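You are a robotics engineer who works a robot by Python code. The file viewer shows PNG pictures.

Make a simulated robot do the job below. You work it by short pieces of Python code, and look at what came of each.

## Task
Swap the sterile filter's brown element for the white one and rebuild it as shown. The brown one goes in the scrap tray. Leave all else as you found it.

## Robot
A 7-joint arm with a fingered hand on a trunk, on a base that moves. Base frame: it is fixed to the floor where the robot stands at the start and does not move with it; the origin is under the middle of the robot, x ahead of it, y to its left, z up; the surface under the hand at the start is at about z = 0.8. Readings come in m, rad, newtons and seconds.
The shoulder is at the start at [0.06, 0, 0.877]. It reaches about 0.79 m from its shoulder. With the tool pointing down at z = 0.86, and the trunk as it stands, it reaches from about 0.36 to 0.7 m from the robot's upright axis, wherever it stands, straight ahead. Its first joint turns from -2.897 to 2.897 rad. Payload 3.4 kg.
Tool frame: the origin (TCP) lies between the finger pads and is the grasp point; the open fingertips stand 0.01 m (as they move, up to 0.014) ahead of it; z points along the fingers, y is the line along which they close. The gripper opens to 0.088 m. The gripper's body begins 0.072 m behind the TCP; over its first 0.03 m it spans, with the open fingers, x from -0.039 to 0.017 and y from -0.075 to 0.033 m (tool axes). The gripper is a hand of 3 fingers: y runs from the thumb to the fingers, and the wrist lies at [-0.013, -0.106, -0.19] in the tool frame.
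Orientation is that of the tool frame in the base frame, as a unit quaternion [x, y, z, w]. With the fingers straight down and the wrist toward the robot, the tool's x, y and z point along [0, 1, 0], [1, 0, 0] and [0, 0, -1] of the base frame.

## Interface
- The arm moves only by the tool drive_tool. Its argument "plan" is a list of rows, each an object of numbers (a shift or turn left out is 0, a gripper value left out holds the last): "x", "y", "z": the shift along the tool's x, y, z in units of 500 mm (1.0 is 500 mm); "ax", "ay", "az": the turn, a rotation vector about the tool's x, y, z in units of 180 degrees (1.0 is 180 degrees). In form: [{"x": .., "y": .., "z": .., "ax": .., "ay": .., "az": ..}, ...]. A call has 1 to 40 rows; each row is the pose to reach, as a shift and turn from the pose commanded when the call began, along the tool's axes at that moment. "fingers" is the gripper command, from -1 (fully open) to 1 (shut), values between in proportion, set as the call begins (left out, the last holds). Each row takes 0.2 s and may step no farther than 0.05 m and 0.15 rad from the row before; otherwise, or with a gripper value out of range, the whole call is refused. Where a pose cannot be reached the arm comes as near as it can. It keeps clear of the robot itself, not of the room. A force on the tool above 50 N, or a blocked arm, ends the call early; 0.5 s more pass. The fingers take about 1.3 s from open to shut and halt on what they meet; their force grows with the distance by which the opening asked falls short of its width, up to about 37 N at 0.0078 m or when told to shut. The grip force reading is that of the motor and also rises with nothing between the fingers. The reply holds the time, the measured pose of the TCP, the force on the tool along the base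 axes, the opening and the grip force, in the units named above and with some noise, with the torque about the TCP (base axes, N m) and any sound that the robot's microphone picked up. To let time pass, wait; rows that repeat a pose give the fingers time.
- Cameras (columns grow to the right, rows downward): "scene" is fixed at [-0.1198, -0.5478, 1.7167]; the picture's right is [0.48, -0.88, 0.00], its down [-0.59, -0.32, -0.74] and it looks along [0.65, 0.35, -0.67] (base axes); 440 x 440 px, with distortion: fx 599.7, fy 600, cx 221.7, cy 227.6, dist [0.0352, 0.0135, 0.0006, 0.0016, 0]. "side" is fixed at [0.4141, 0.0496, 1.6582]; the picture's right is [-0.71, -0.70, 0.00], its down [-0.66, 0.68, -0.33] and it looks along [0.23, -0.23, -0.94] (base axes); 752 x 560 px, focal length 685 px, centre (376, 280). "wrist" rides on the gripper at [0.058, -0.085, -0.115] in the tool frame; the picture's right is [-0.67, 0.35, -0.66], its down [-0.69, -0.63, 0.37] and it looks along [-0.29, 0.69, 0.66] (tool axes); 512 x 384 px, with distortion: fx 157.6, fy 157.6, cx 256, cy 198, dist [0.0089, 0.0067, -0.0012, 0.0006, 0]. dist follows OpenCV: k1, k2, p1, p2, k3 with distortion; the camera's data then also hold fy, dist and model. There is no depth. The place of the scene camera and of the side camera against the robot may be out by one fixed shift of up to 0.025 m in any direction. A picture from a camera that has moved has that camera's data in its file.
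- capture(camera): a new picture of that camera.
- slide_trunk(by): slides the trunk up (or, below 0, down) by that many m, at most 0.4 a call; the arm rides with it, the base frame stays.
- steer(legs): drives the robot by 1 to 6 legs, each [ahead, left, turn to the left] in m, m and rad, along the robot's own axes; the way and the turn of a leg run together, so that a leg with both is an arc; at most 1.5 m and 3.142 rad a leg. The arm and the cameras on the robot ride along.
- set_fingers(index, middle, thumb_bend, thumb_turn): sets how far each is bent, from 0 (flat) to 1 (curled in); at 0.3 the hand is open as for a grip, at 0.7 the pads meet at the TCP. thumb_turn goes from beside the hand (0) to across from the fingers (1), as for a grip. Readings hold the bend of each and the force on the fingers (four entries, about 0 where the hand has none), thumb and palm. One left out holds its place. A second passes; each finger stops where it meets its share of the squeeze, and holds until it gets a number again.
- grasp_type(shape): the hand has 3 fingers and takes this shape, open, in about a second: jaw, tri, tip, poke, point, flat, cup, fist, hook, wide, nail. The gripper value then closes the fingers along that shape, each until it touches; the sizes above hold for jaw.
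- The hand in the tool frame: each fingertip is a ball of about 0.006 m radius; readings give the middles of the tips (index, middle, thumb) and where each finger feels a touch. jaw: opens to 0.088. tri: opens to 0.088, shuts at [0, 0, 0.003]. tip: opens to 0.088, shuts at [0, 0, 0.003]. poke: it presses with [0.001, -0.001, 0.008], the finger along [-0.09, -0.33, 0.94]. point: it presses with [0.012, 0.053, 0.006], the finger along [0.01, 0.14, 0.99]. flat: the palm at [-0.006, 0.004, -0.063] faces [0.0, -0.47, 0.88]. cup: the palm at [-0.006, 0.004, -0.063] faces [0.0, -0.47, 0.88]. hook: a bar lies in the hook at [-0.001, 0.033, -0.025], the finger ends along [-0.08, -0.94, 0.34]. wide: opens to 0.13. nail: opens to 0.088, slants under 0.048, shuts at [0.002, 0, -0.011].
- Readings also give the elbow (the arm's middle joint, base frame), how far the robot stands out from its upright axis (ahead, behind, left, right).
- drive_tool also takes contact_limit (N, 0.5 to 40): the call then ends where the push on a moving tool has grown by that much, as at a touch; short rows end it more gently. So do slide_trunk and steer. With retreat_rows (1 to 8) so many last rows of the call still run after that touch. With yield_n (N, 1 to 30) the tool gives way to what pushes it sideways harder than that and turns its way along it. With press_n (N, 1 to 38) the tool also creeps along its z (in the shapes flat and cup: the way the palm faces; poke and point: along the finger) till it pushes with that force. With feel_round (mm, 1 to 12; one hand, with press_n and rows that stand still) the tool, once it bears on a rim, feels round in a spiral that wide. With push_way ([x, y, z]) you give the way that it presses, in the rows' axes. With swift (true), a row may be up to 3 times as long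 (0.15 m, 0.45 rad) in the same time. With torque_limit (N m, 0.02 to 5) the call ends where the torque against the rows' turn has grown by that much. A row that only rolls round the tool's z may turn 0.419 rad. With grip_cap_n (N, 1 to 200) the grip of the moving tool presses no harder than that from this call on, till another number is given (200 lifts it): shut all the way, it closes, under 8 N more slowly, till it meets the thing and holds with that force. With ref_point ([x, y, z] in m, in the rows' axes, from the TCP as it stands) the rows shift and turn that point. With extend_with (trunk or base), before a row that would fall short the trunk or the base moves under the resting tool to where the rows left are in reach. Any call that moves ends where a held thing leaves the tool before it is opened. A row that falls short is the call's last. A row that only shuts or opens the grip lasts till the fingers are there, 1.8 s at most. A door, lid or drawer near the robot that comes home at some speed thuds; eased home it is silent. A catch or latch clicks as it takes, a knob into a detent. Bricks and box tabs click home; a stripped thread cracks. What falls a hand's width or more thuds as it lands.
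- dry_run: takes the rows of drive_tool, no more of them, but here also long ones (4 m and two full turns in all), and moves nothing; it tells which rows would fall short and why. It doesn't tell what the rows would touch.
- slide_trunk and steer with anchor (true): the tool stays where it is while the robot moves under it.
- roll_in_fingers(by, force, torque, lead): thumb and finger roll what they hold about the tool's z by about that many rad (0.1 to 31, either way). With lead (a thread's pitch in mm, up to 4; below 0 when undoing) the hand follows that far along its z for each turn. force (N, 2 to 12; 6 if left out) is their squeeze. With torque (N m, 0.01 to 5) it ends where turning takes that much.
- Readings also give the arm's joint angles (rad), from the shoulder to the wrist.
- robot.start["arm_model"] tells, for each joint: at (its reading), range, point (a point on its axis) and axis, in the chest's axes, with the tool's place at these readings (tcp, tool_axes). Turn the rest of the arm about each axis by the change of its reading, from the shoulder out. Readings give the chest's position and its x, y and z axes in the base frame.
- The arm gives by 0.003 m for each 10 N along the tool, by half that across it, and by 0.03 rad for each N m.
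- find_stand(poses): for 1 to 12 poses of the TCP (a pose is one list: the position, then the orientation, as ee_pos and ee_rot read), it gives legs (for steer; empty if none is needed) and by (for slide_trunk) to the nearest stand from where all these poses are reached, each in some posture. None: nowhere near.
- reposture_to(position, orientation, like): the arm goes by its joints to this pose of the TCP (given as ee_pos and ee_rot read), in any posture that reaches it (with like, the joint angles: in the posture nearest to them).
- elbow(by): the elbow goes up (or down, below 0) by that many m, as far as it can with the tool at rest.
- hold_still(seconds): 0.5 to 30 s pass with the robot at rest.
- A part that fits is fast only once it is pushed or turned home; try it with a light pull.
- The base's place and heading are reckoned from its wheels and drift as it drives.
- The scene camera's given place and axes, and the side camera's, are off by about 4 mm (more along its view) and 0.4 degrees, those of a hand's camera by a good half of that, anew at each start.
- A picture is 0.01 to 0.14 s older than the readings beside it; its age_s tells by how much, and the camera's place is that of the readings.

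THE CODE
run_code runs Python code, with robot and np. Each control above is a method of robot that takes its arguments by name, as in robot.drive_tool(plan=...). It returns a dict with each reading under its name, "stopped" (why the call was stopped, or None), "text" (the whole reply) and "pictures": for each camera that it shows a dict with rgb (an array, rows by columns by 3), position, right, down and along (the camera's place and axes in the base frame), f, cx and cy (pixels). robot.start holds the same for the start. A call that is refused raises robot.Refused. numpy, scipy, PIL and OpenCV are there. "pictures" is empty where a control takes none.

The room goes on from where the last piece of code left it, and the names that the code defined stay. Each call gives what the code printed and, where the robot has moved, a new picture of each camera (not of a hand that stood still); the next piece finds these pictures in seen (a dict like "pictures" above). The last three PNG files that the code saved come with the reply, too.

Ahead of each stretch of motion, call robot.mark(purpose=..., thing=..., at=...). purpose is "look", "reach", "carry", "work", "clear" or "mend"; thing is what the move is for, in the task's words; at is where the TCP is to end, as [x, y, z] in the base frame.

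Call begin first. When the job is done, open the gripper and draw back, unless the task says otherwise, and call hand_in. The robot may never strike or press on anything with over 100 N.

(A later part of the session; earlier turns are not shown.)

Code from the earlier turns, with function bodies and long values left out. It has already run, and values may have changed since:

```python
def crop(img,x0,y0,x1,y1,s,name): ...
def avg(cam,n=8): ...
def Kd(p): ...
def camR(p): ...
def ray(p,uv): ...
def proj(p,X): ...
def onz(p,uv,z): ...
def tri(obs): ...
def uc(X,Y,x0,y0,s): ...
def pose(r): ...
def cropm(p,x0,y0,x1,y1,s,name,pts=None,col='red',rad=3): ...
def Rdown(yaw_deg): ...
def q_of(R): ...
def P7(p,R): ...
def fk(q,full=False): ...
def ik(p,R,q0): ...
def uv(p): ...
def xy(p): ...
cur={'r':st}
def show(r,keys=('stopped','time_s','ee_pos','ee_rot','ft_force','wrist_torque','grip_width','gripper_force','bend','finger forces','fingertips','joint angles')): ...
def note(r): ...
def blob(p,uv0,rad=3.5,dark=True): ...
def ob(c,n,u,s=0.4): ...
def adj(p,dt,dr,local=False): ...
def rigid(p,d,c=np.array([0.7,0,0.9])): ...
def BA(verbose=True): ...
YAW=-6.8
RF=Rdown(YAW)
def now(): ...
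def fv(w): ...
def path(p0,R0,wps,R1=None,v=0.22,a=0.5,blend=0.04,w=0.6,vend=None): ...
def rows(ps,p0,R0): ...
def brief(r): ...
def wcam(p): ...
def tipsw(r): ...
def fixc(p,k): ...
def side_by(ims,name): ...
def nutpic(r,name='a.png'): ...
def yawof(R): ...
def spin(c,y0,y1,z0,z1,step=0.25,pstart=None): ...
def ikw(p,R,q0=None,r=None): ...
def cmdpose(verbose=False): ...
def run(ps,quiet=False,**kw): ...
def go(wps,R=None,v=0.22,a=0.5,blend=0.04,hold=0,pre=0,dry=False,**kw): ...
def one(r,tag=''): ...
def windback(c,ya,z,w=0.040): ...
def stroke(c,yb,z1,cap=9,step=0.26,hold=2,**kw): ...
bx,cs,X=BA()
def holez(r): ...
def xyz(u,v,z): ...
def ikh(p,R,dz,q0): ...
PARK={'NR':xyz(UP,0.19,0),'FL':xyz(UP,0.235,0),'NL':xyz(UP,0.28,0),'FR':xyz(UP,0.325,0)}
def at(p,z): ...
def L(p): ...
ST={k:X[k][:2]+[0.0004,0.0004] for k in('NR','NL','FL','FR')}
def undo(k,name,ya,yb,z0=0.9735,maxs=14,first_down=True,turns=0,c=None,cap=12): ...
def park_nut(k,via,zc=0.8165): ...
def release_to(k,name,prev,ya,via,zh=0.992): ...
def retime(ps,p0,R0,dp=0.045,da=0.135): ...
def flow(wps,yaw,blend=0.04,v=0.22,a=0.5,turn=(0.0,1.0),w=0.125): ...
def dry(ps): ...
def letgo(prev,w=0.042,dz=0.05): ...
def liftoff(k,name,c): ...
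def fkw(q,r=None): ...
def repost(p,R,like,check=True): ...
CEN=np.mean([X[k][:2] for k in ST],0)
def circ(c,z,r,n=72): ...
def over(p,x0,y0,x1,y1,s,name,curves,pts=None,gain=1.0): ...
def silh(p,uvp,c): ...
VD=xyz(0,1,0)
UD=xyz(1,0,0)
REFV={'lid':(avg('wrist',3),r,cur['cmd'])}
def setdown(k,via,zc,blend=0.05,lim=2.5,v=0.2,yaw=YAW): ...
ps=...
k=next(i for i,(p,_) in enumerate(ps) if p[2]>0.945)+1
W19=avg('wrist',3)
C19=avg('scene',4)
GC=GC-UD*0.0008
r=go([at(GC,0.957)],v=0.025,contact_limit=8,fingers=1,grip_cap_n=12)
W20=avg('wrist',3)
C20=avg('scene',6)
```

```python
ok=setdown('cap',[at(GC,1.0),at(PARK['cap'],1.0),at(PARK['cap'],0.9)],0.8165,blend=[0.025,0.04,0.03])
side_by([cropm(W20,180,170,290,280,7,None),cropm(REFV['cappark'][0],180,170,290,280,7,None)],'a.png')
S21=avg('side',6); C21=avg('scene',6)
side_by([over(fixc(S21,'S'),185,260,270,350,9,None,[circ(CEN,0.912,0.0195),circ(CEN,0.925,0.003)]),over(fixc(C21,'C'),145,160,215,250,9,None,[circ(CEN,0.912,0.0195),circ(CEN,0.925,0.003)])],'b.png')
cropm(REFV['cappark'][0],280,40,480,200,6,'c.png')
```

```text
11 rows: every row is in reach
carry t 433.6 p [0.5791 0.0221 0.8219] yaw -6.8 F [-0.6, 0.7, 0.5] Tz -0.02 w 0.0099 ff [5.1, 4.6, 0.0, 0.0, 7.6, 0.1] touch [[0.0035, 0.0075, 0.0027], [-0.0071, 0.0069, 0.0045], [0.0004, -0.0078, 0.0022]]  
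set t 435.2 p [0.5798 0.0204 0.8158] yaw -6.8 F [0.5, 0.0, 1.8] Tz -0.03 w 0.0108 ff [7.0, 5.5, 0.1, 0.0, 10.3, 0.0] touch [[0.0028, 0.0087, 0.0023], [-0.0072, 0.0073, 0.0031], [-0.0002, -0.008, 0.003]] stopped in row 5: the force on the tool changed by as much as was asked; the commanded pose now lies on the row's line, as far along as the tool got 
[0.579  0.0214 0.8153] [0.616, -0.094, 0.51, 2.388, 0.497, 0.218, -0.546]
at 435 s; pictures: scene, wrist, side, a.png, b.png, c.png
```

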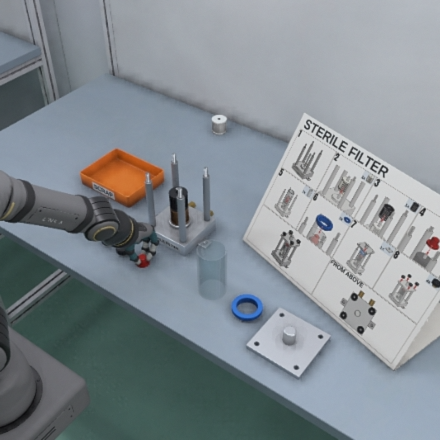

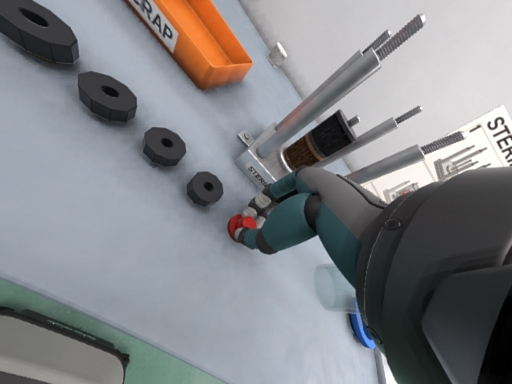

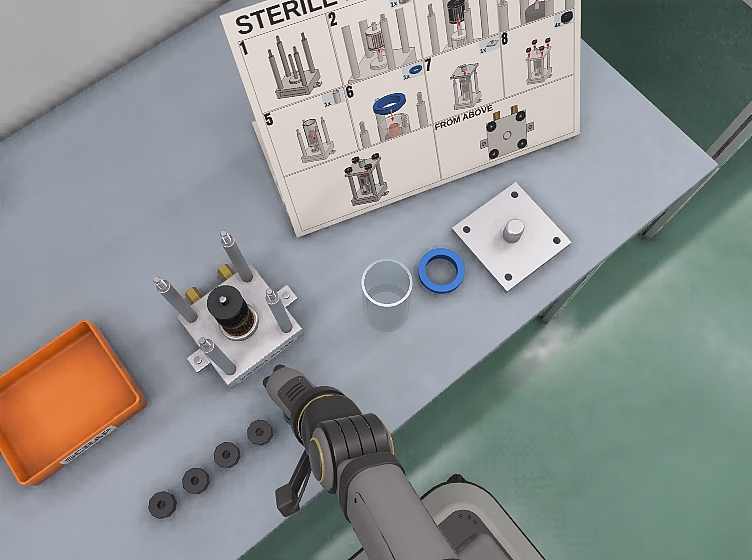

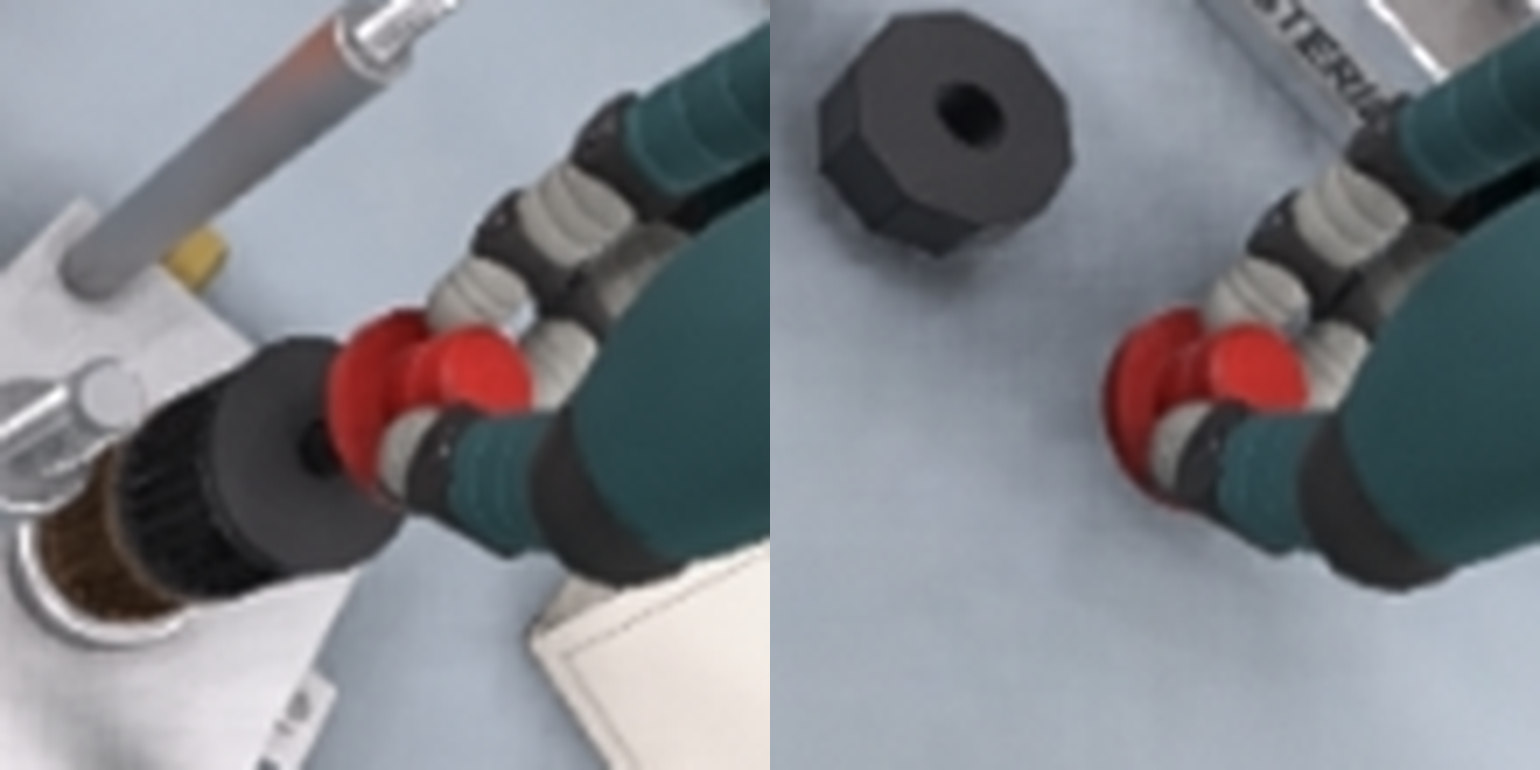

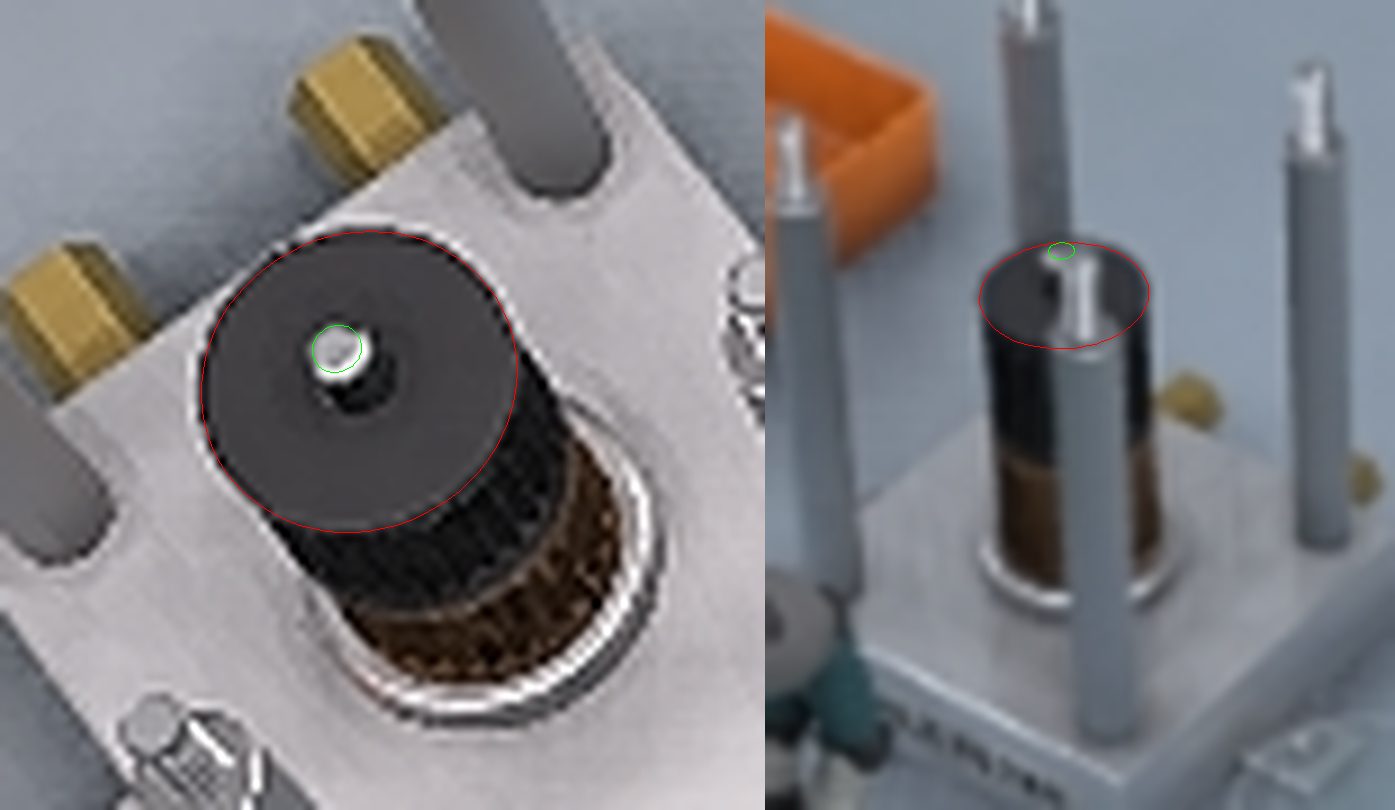

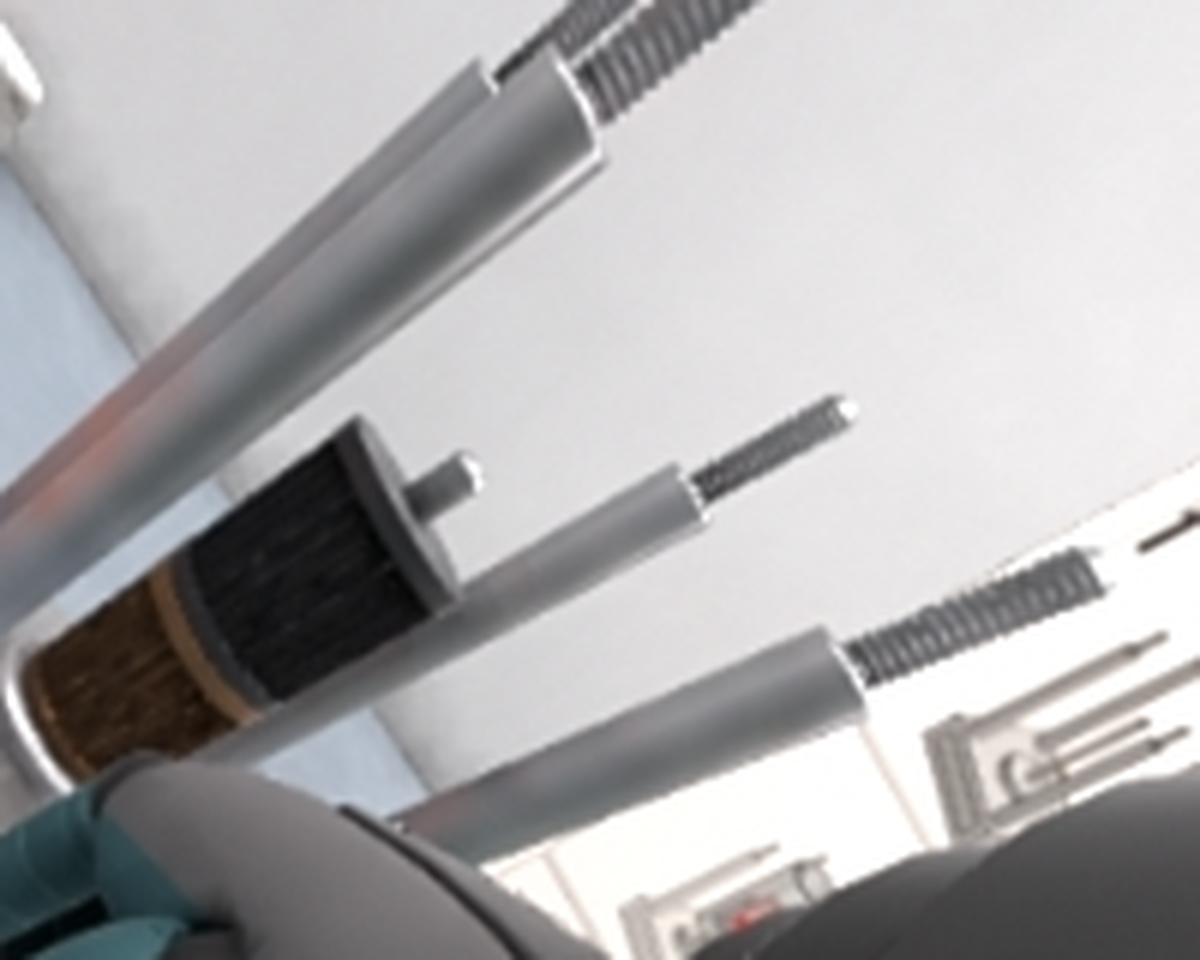

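```python
Wc=wcam(REFV['cappark'][0])
for n,u in [('rod top',(480,468)),('rod L',(440,465)),('rod R',(455,508)),('black top L',(358,415)),('black top R',(458,603)),('joint L',(165,560)),('joint R',(262,712)),('brown bot L',(25,660))]:
    print(n,silh(Wc,uc(*u,280,40,6),CEN))
letgo('red cap',w=0.036)
GE=at(CEN+[0.0010,0.0001],0.902)+VD*0.0008
robot.mark(purpose='reach',thing='black element',at=L(GE))
ps=flow([at(cur['cmd'][0],0.90),xyz(0.585,0.088,0.985),at(GE,0.985),at(GE,0.94),GE],YAW,blend=[0.03,0.04,0.03,0.005],a=0.35)
k=next(i for i,(p,_) in enumerate(ps) if p[2]>0.87)+1
if dry(ps):
    r=run(ps[:k],quiet=True); r=run(ps[k:],fingers=fv(0.056))
W22=avg('wrist',3); C22=avg('scene',4); S22=avg('side',4); r22=r
over(wcam(W22),170,160,330,320,6.5,'a.png',[circ(CEN,0.912,0.0198),circ(CEN,0.924,0.0035)],list(tipsw(r)))
over(fixc(C22,'C'),110,115,220,235,9,'b.png',[circ(CEN,0.912,0.0198)],list(tipsw(r)))
over(fixc(S22,'S'),140,215,330,410,6,'c.png',[],[at(X[k],0.9705) for k in ST])
```

```text
rod top (0.0011, 0.9234)
rod L (0.0032, 0.9189)
rod R (0.0047, 0.9178)
black top L (0.0189, 0.9124)
black top R (0.0198, 0.9116)
joint L (0.0186, 0.8724)
joint R (0.0193, 0.8736)
brown bot L (0.0192, 0.835)
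11 rows: every row is in reach
time_s: 440.0 | ee_pos: [0.6982, 0.0044, 0.9031] | ee_rot: [0.748, 0.664, 0.0, -0.001] | ft_force: [-0.3, -0.2, 0.9] | wrist_torque: [-0.01, 0.0, 0.0] | grip_width: 0.0546 | gripper_force: 0.0 | bend: [0.44, 0.45, 0.45, 0.99] | finger forces: [0.0, 0.0, 0.0, 0.1, 0.0, 0.0] | fingertips: [[0.0049, 0.0338, 0.0029], [-0.0097, 0.0321, 0.0025], [0.0001, -0.0344, 0.0029]] | joint angles: [0.607, 0.229, 0.602, 1.752, -0.171, 0.559, 0.054] | joints allow a turn about the tool's z of: [2.094, -1.92]
at 440 s; pictures: scene, wrist, side, a.png, b.png, c.png
```

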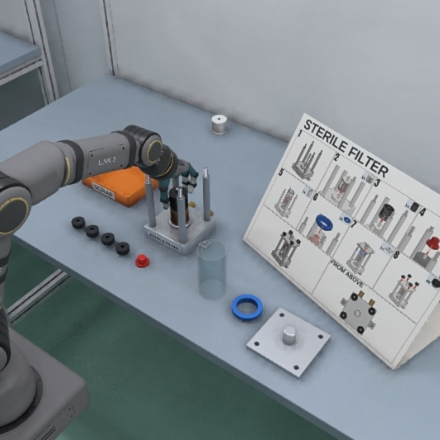

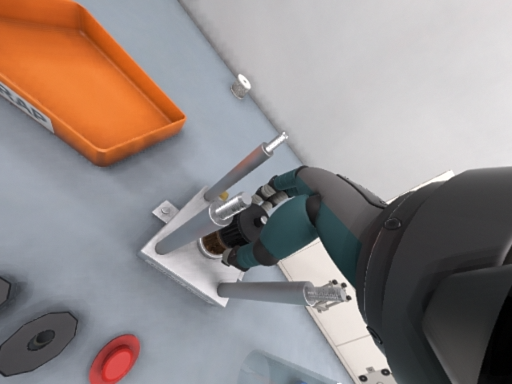

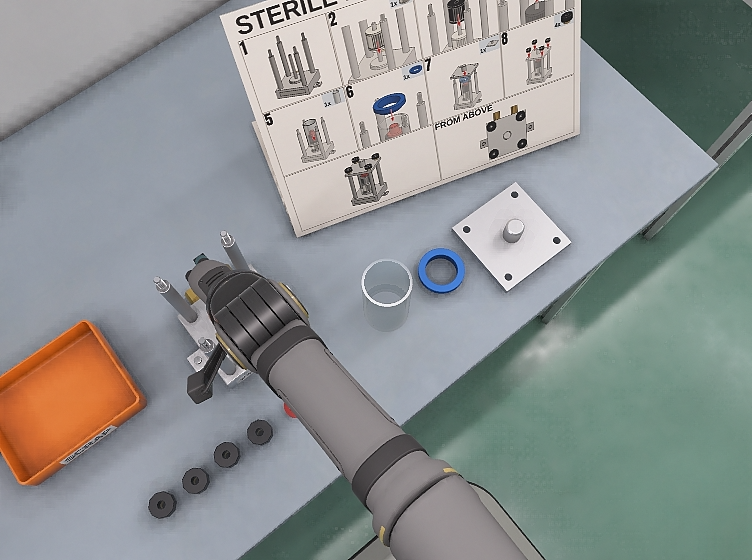

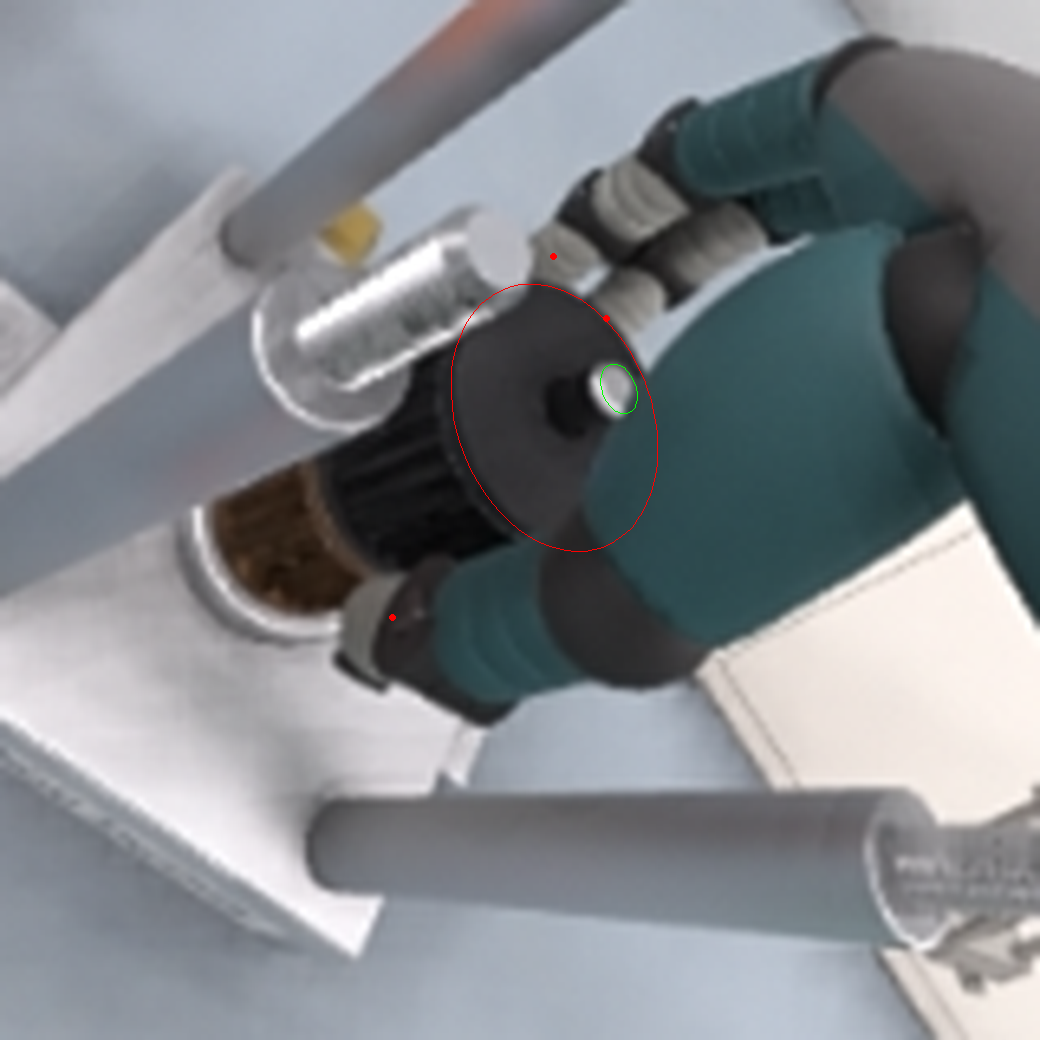

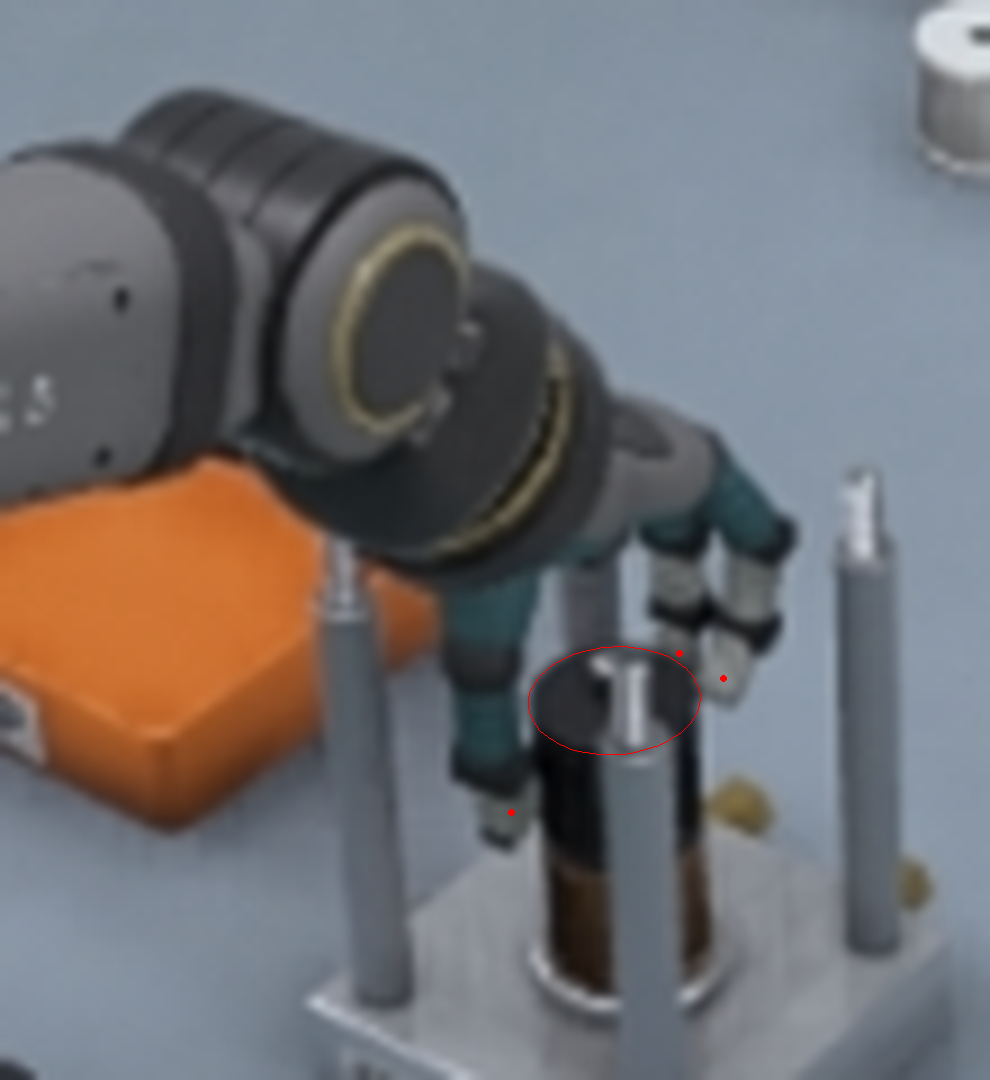

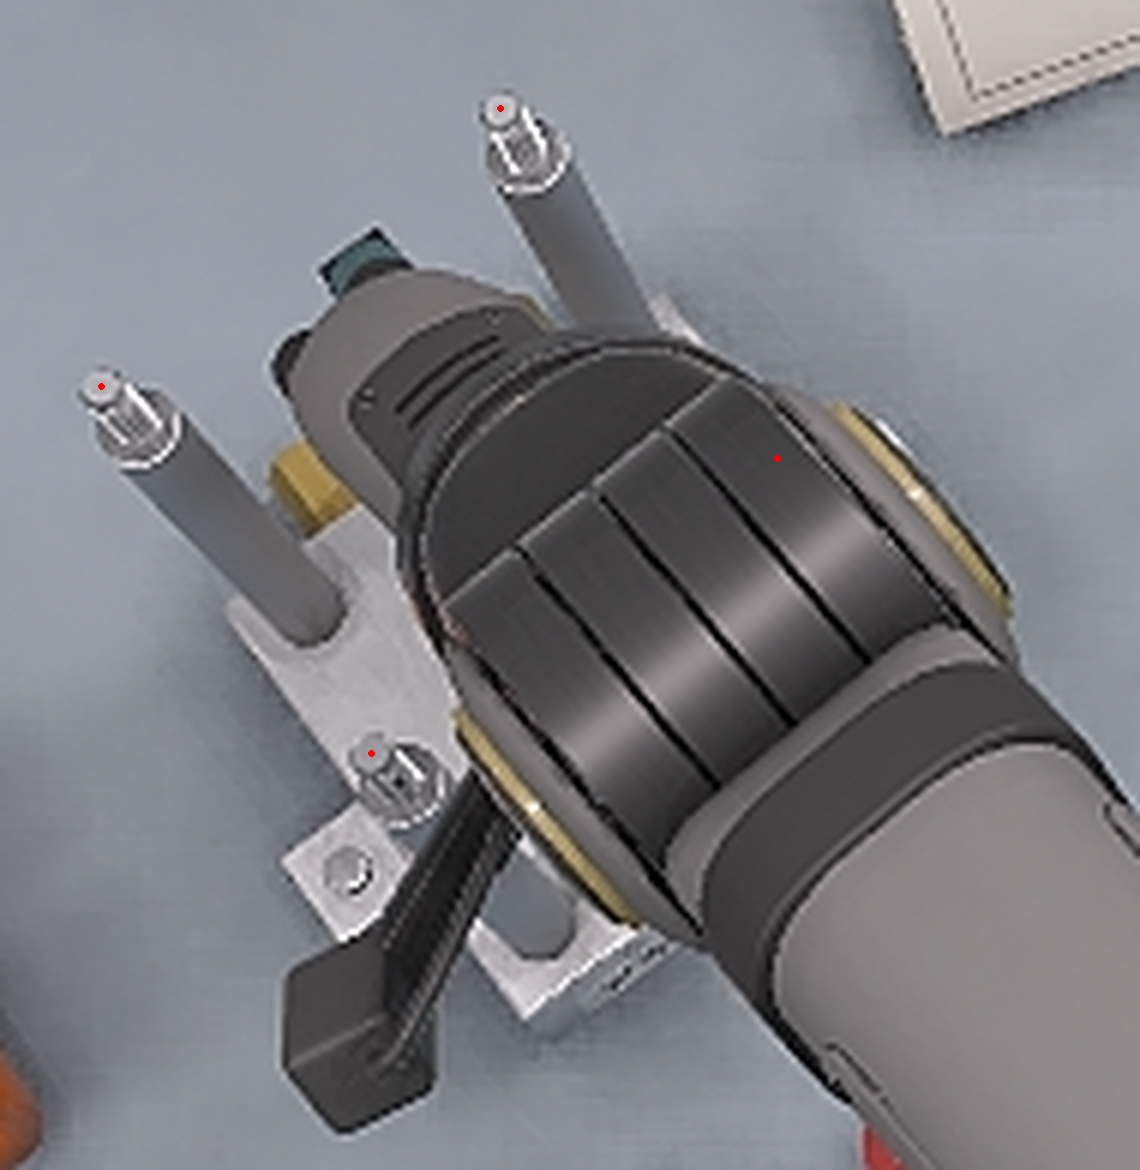

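```python
g=GE-VD*0.0012
r=run([(g,RF)]*3,fingers=1,grip_cap_n=9)
REFV['black']=(avg('wrist',3),r,cur['cmd'])
PARK['black']=xyz(0.568,0.03,0)
robot.mark(purpose='carry',thing='black element',at=L(at(PARK['black'],0.83)))
r=go([at(g,0.968)],v=0.025,contact_limit=6)
W23=avg('wrist',3); C23=avg('scene',6); REFV['blackup']=(W23,r,cur['cmd'])
side_by([cropm(REFV['black'][0],180,170,290,280,7,None),cropm(W23,180,170,290,280,7,None)],'a.png')
cropm(C23,140,135,220,245,10,'b.png')
```

```text
time_s: 441.2 | ee_pos: [0.6977, 0.0017, 0.9022] | ee_rot: [0.748, 0.664, 0.0, -0.001] | ft_force: [0.3, -0.1, 0.9] | mean force: [0.51, 0.1, 0.35] | wrist_torque: [-0.03, -0.02, 0.01] | grip_width: 0.0356 | gripper_force: 6.7 | bend: [0.52, 0.53, 0.55, 1.0] | finger forces: [0.5, 0.7, 0.1, 0.0, 1.2, 0.0] | fingertips: [[0.0047, 0.0256, 0.0043], [-0.0099, 0.0246, 0.0028], [0.0003, -0.0241, 0.0034]] | touch: [[0.0054, 0.0198, 0.0039], [-0.0066, 0.0201, 0.003], [0.0004, -0.0183, 0.0026]] | joint angles: [0.613, 0.23, 0.602, 1.751, -0.168, 0.559, 0.047] | joints allow a turn about the tool's z of: [2.094, -1.92]
time_s: 444.6 | ee_pos: [0.699, 0.0016, 0.9682] | ee_rot: [0.748, 0.664, 0.0, -0.001] | ft_force: [0.0, -0.3, -0.4] | wrist_torque: [0.01, 0.02, 0.0] | grip_width: 0.0327 | gripper_force: 6.6 | bend: [0.55, 0.55, 0.55, 1.0] | finger forces: [4.3, 1.9, 0.0, 0.0, 6.1, 0.1] | fingertips: [[0.0052, 0.0224, 0.0031], [-0.0096, 0.023, 0.0027], [-0.0003, -0.0226, 0.0031]] | touch: [[0.005, 0.0187, 0.0035], [-0.0067, 0.0187, 0.0028], [0.0003, -0.0191, 0.0033]] | joint angles: [0.62, 0.19, 0.613, 1.583, -0.11, 0.759, 0.003] | joints allow a turn about the tool's z of: [1.745, -1.571]
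at 445 s; pictures: scene, wrist, side, a.png, b.png
```

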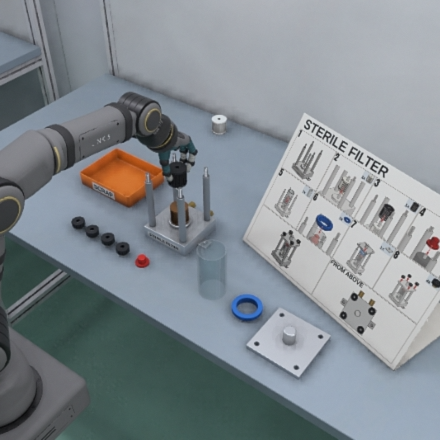

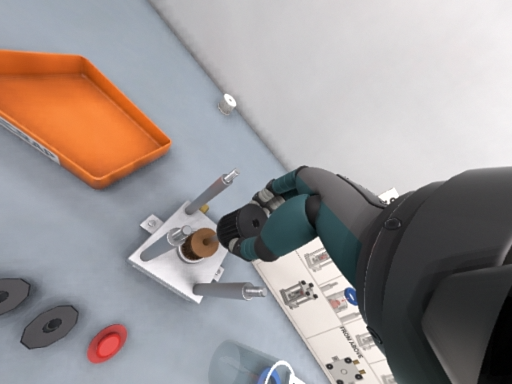

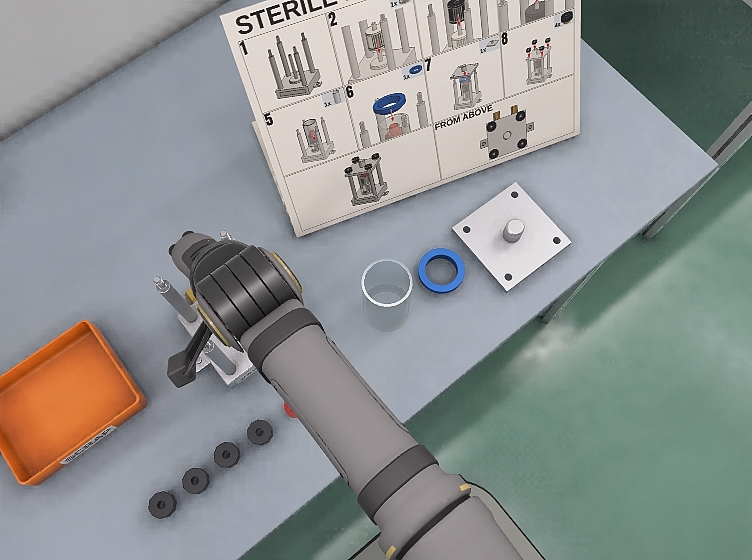

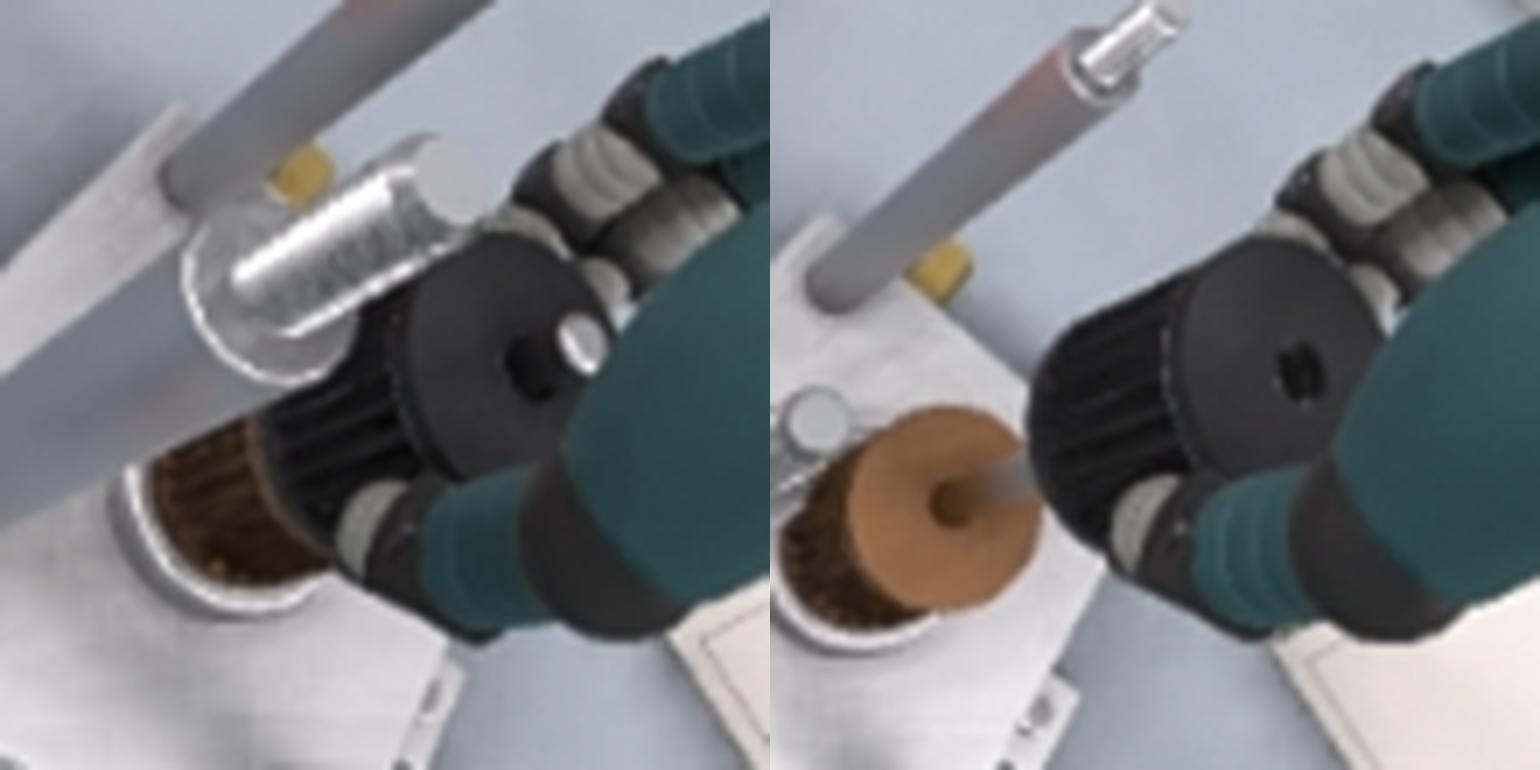

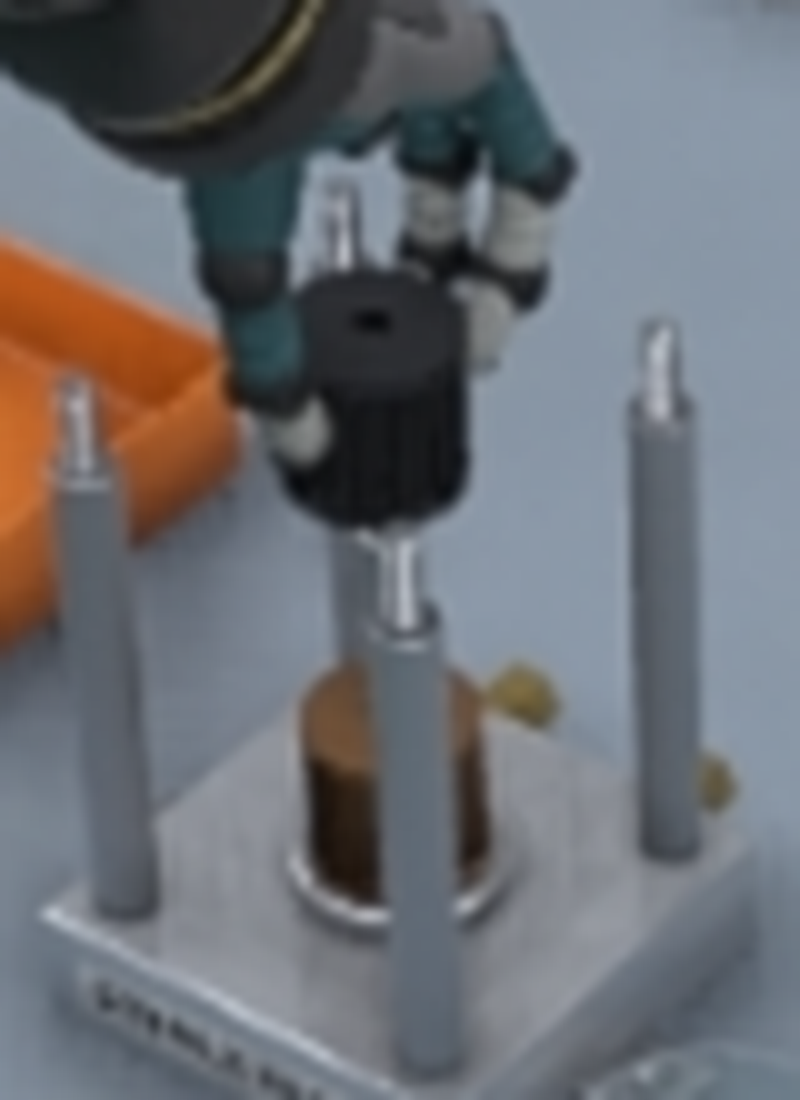

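```python
ok=setdown('black',[at(g,1.015),xyz(0.60,0.05,1.015),at(PARK['black'],0.96)],0.829,blend=[0.02,0.035,0.03])
side_by([cropm(W23,180,170,290,280,7,None),cropm(REFV['blackpark'][0],180,170,290,280,7,None)],'a.png')
W24=avg('wrist',4); r24=cur['r']
cropm(W24,220,0,420,170,6,'c.png')
S24=avg('side',6); C24=avg('scene',6)
side_by([over(fixc(S24,'S'),185,260,270,350,9,None,[circ(CEN,0.873,0.0195),circ(CEN,0.9234,0.004)]),over(fixc(C24,'C'),70,135,190,255,6.7,None,[circ(CEN,0.873,0.0195),circ(CEN,0.9234,0.004)])],'b.png')
```

```text
11 rows: every row is in reach
carry t 447.3 p [ 0.5671 -0.0412  0.8348] yaw -6.8 F [-0.2, 0.2, -0.8] Tz 0.03 w 0.0326 ff [4.9, 2.4, 0.0, 0.0, 7.6, 0.1] touch [[0.0051, 0.0196, 0.0036], [-0.0068, 0.0191, 0.0031], [0.0002, -0.0188, 0.0026]]  
set t 448.9 p [ 0.5675 -0.0398  0.826 ] yaw -6.8 F [1.1, -0.8, 1.1] Tz -0.01 w 0.0338 ff [6.6, 2.5, 0.0, 0.1, 8.4, 0.0] touch [[0.0049, 0.0181, 0.0035], [-0.0071, 0.0178, 0.002], [0.0007, -0.0194, 0.0019]] stopped in row 5: the force on the tool changed by as much as was asked; the commanded pose now lies on the row's line, as far along as the tool got 
[ 0.5675 -0.0394  0.8267] [0.696, -0.089, 0.365, 2.344, 0.73, 0.344, -0.949]
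at 449 s; pictures: scene, wrist, side, a.png, c.png, b.png
```

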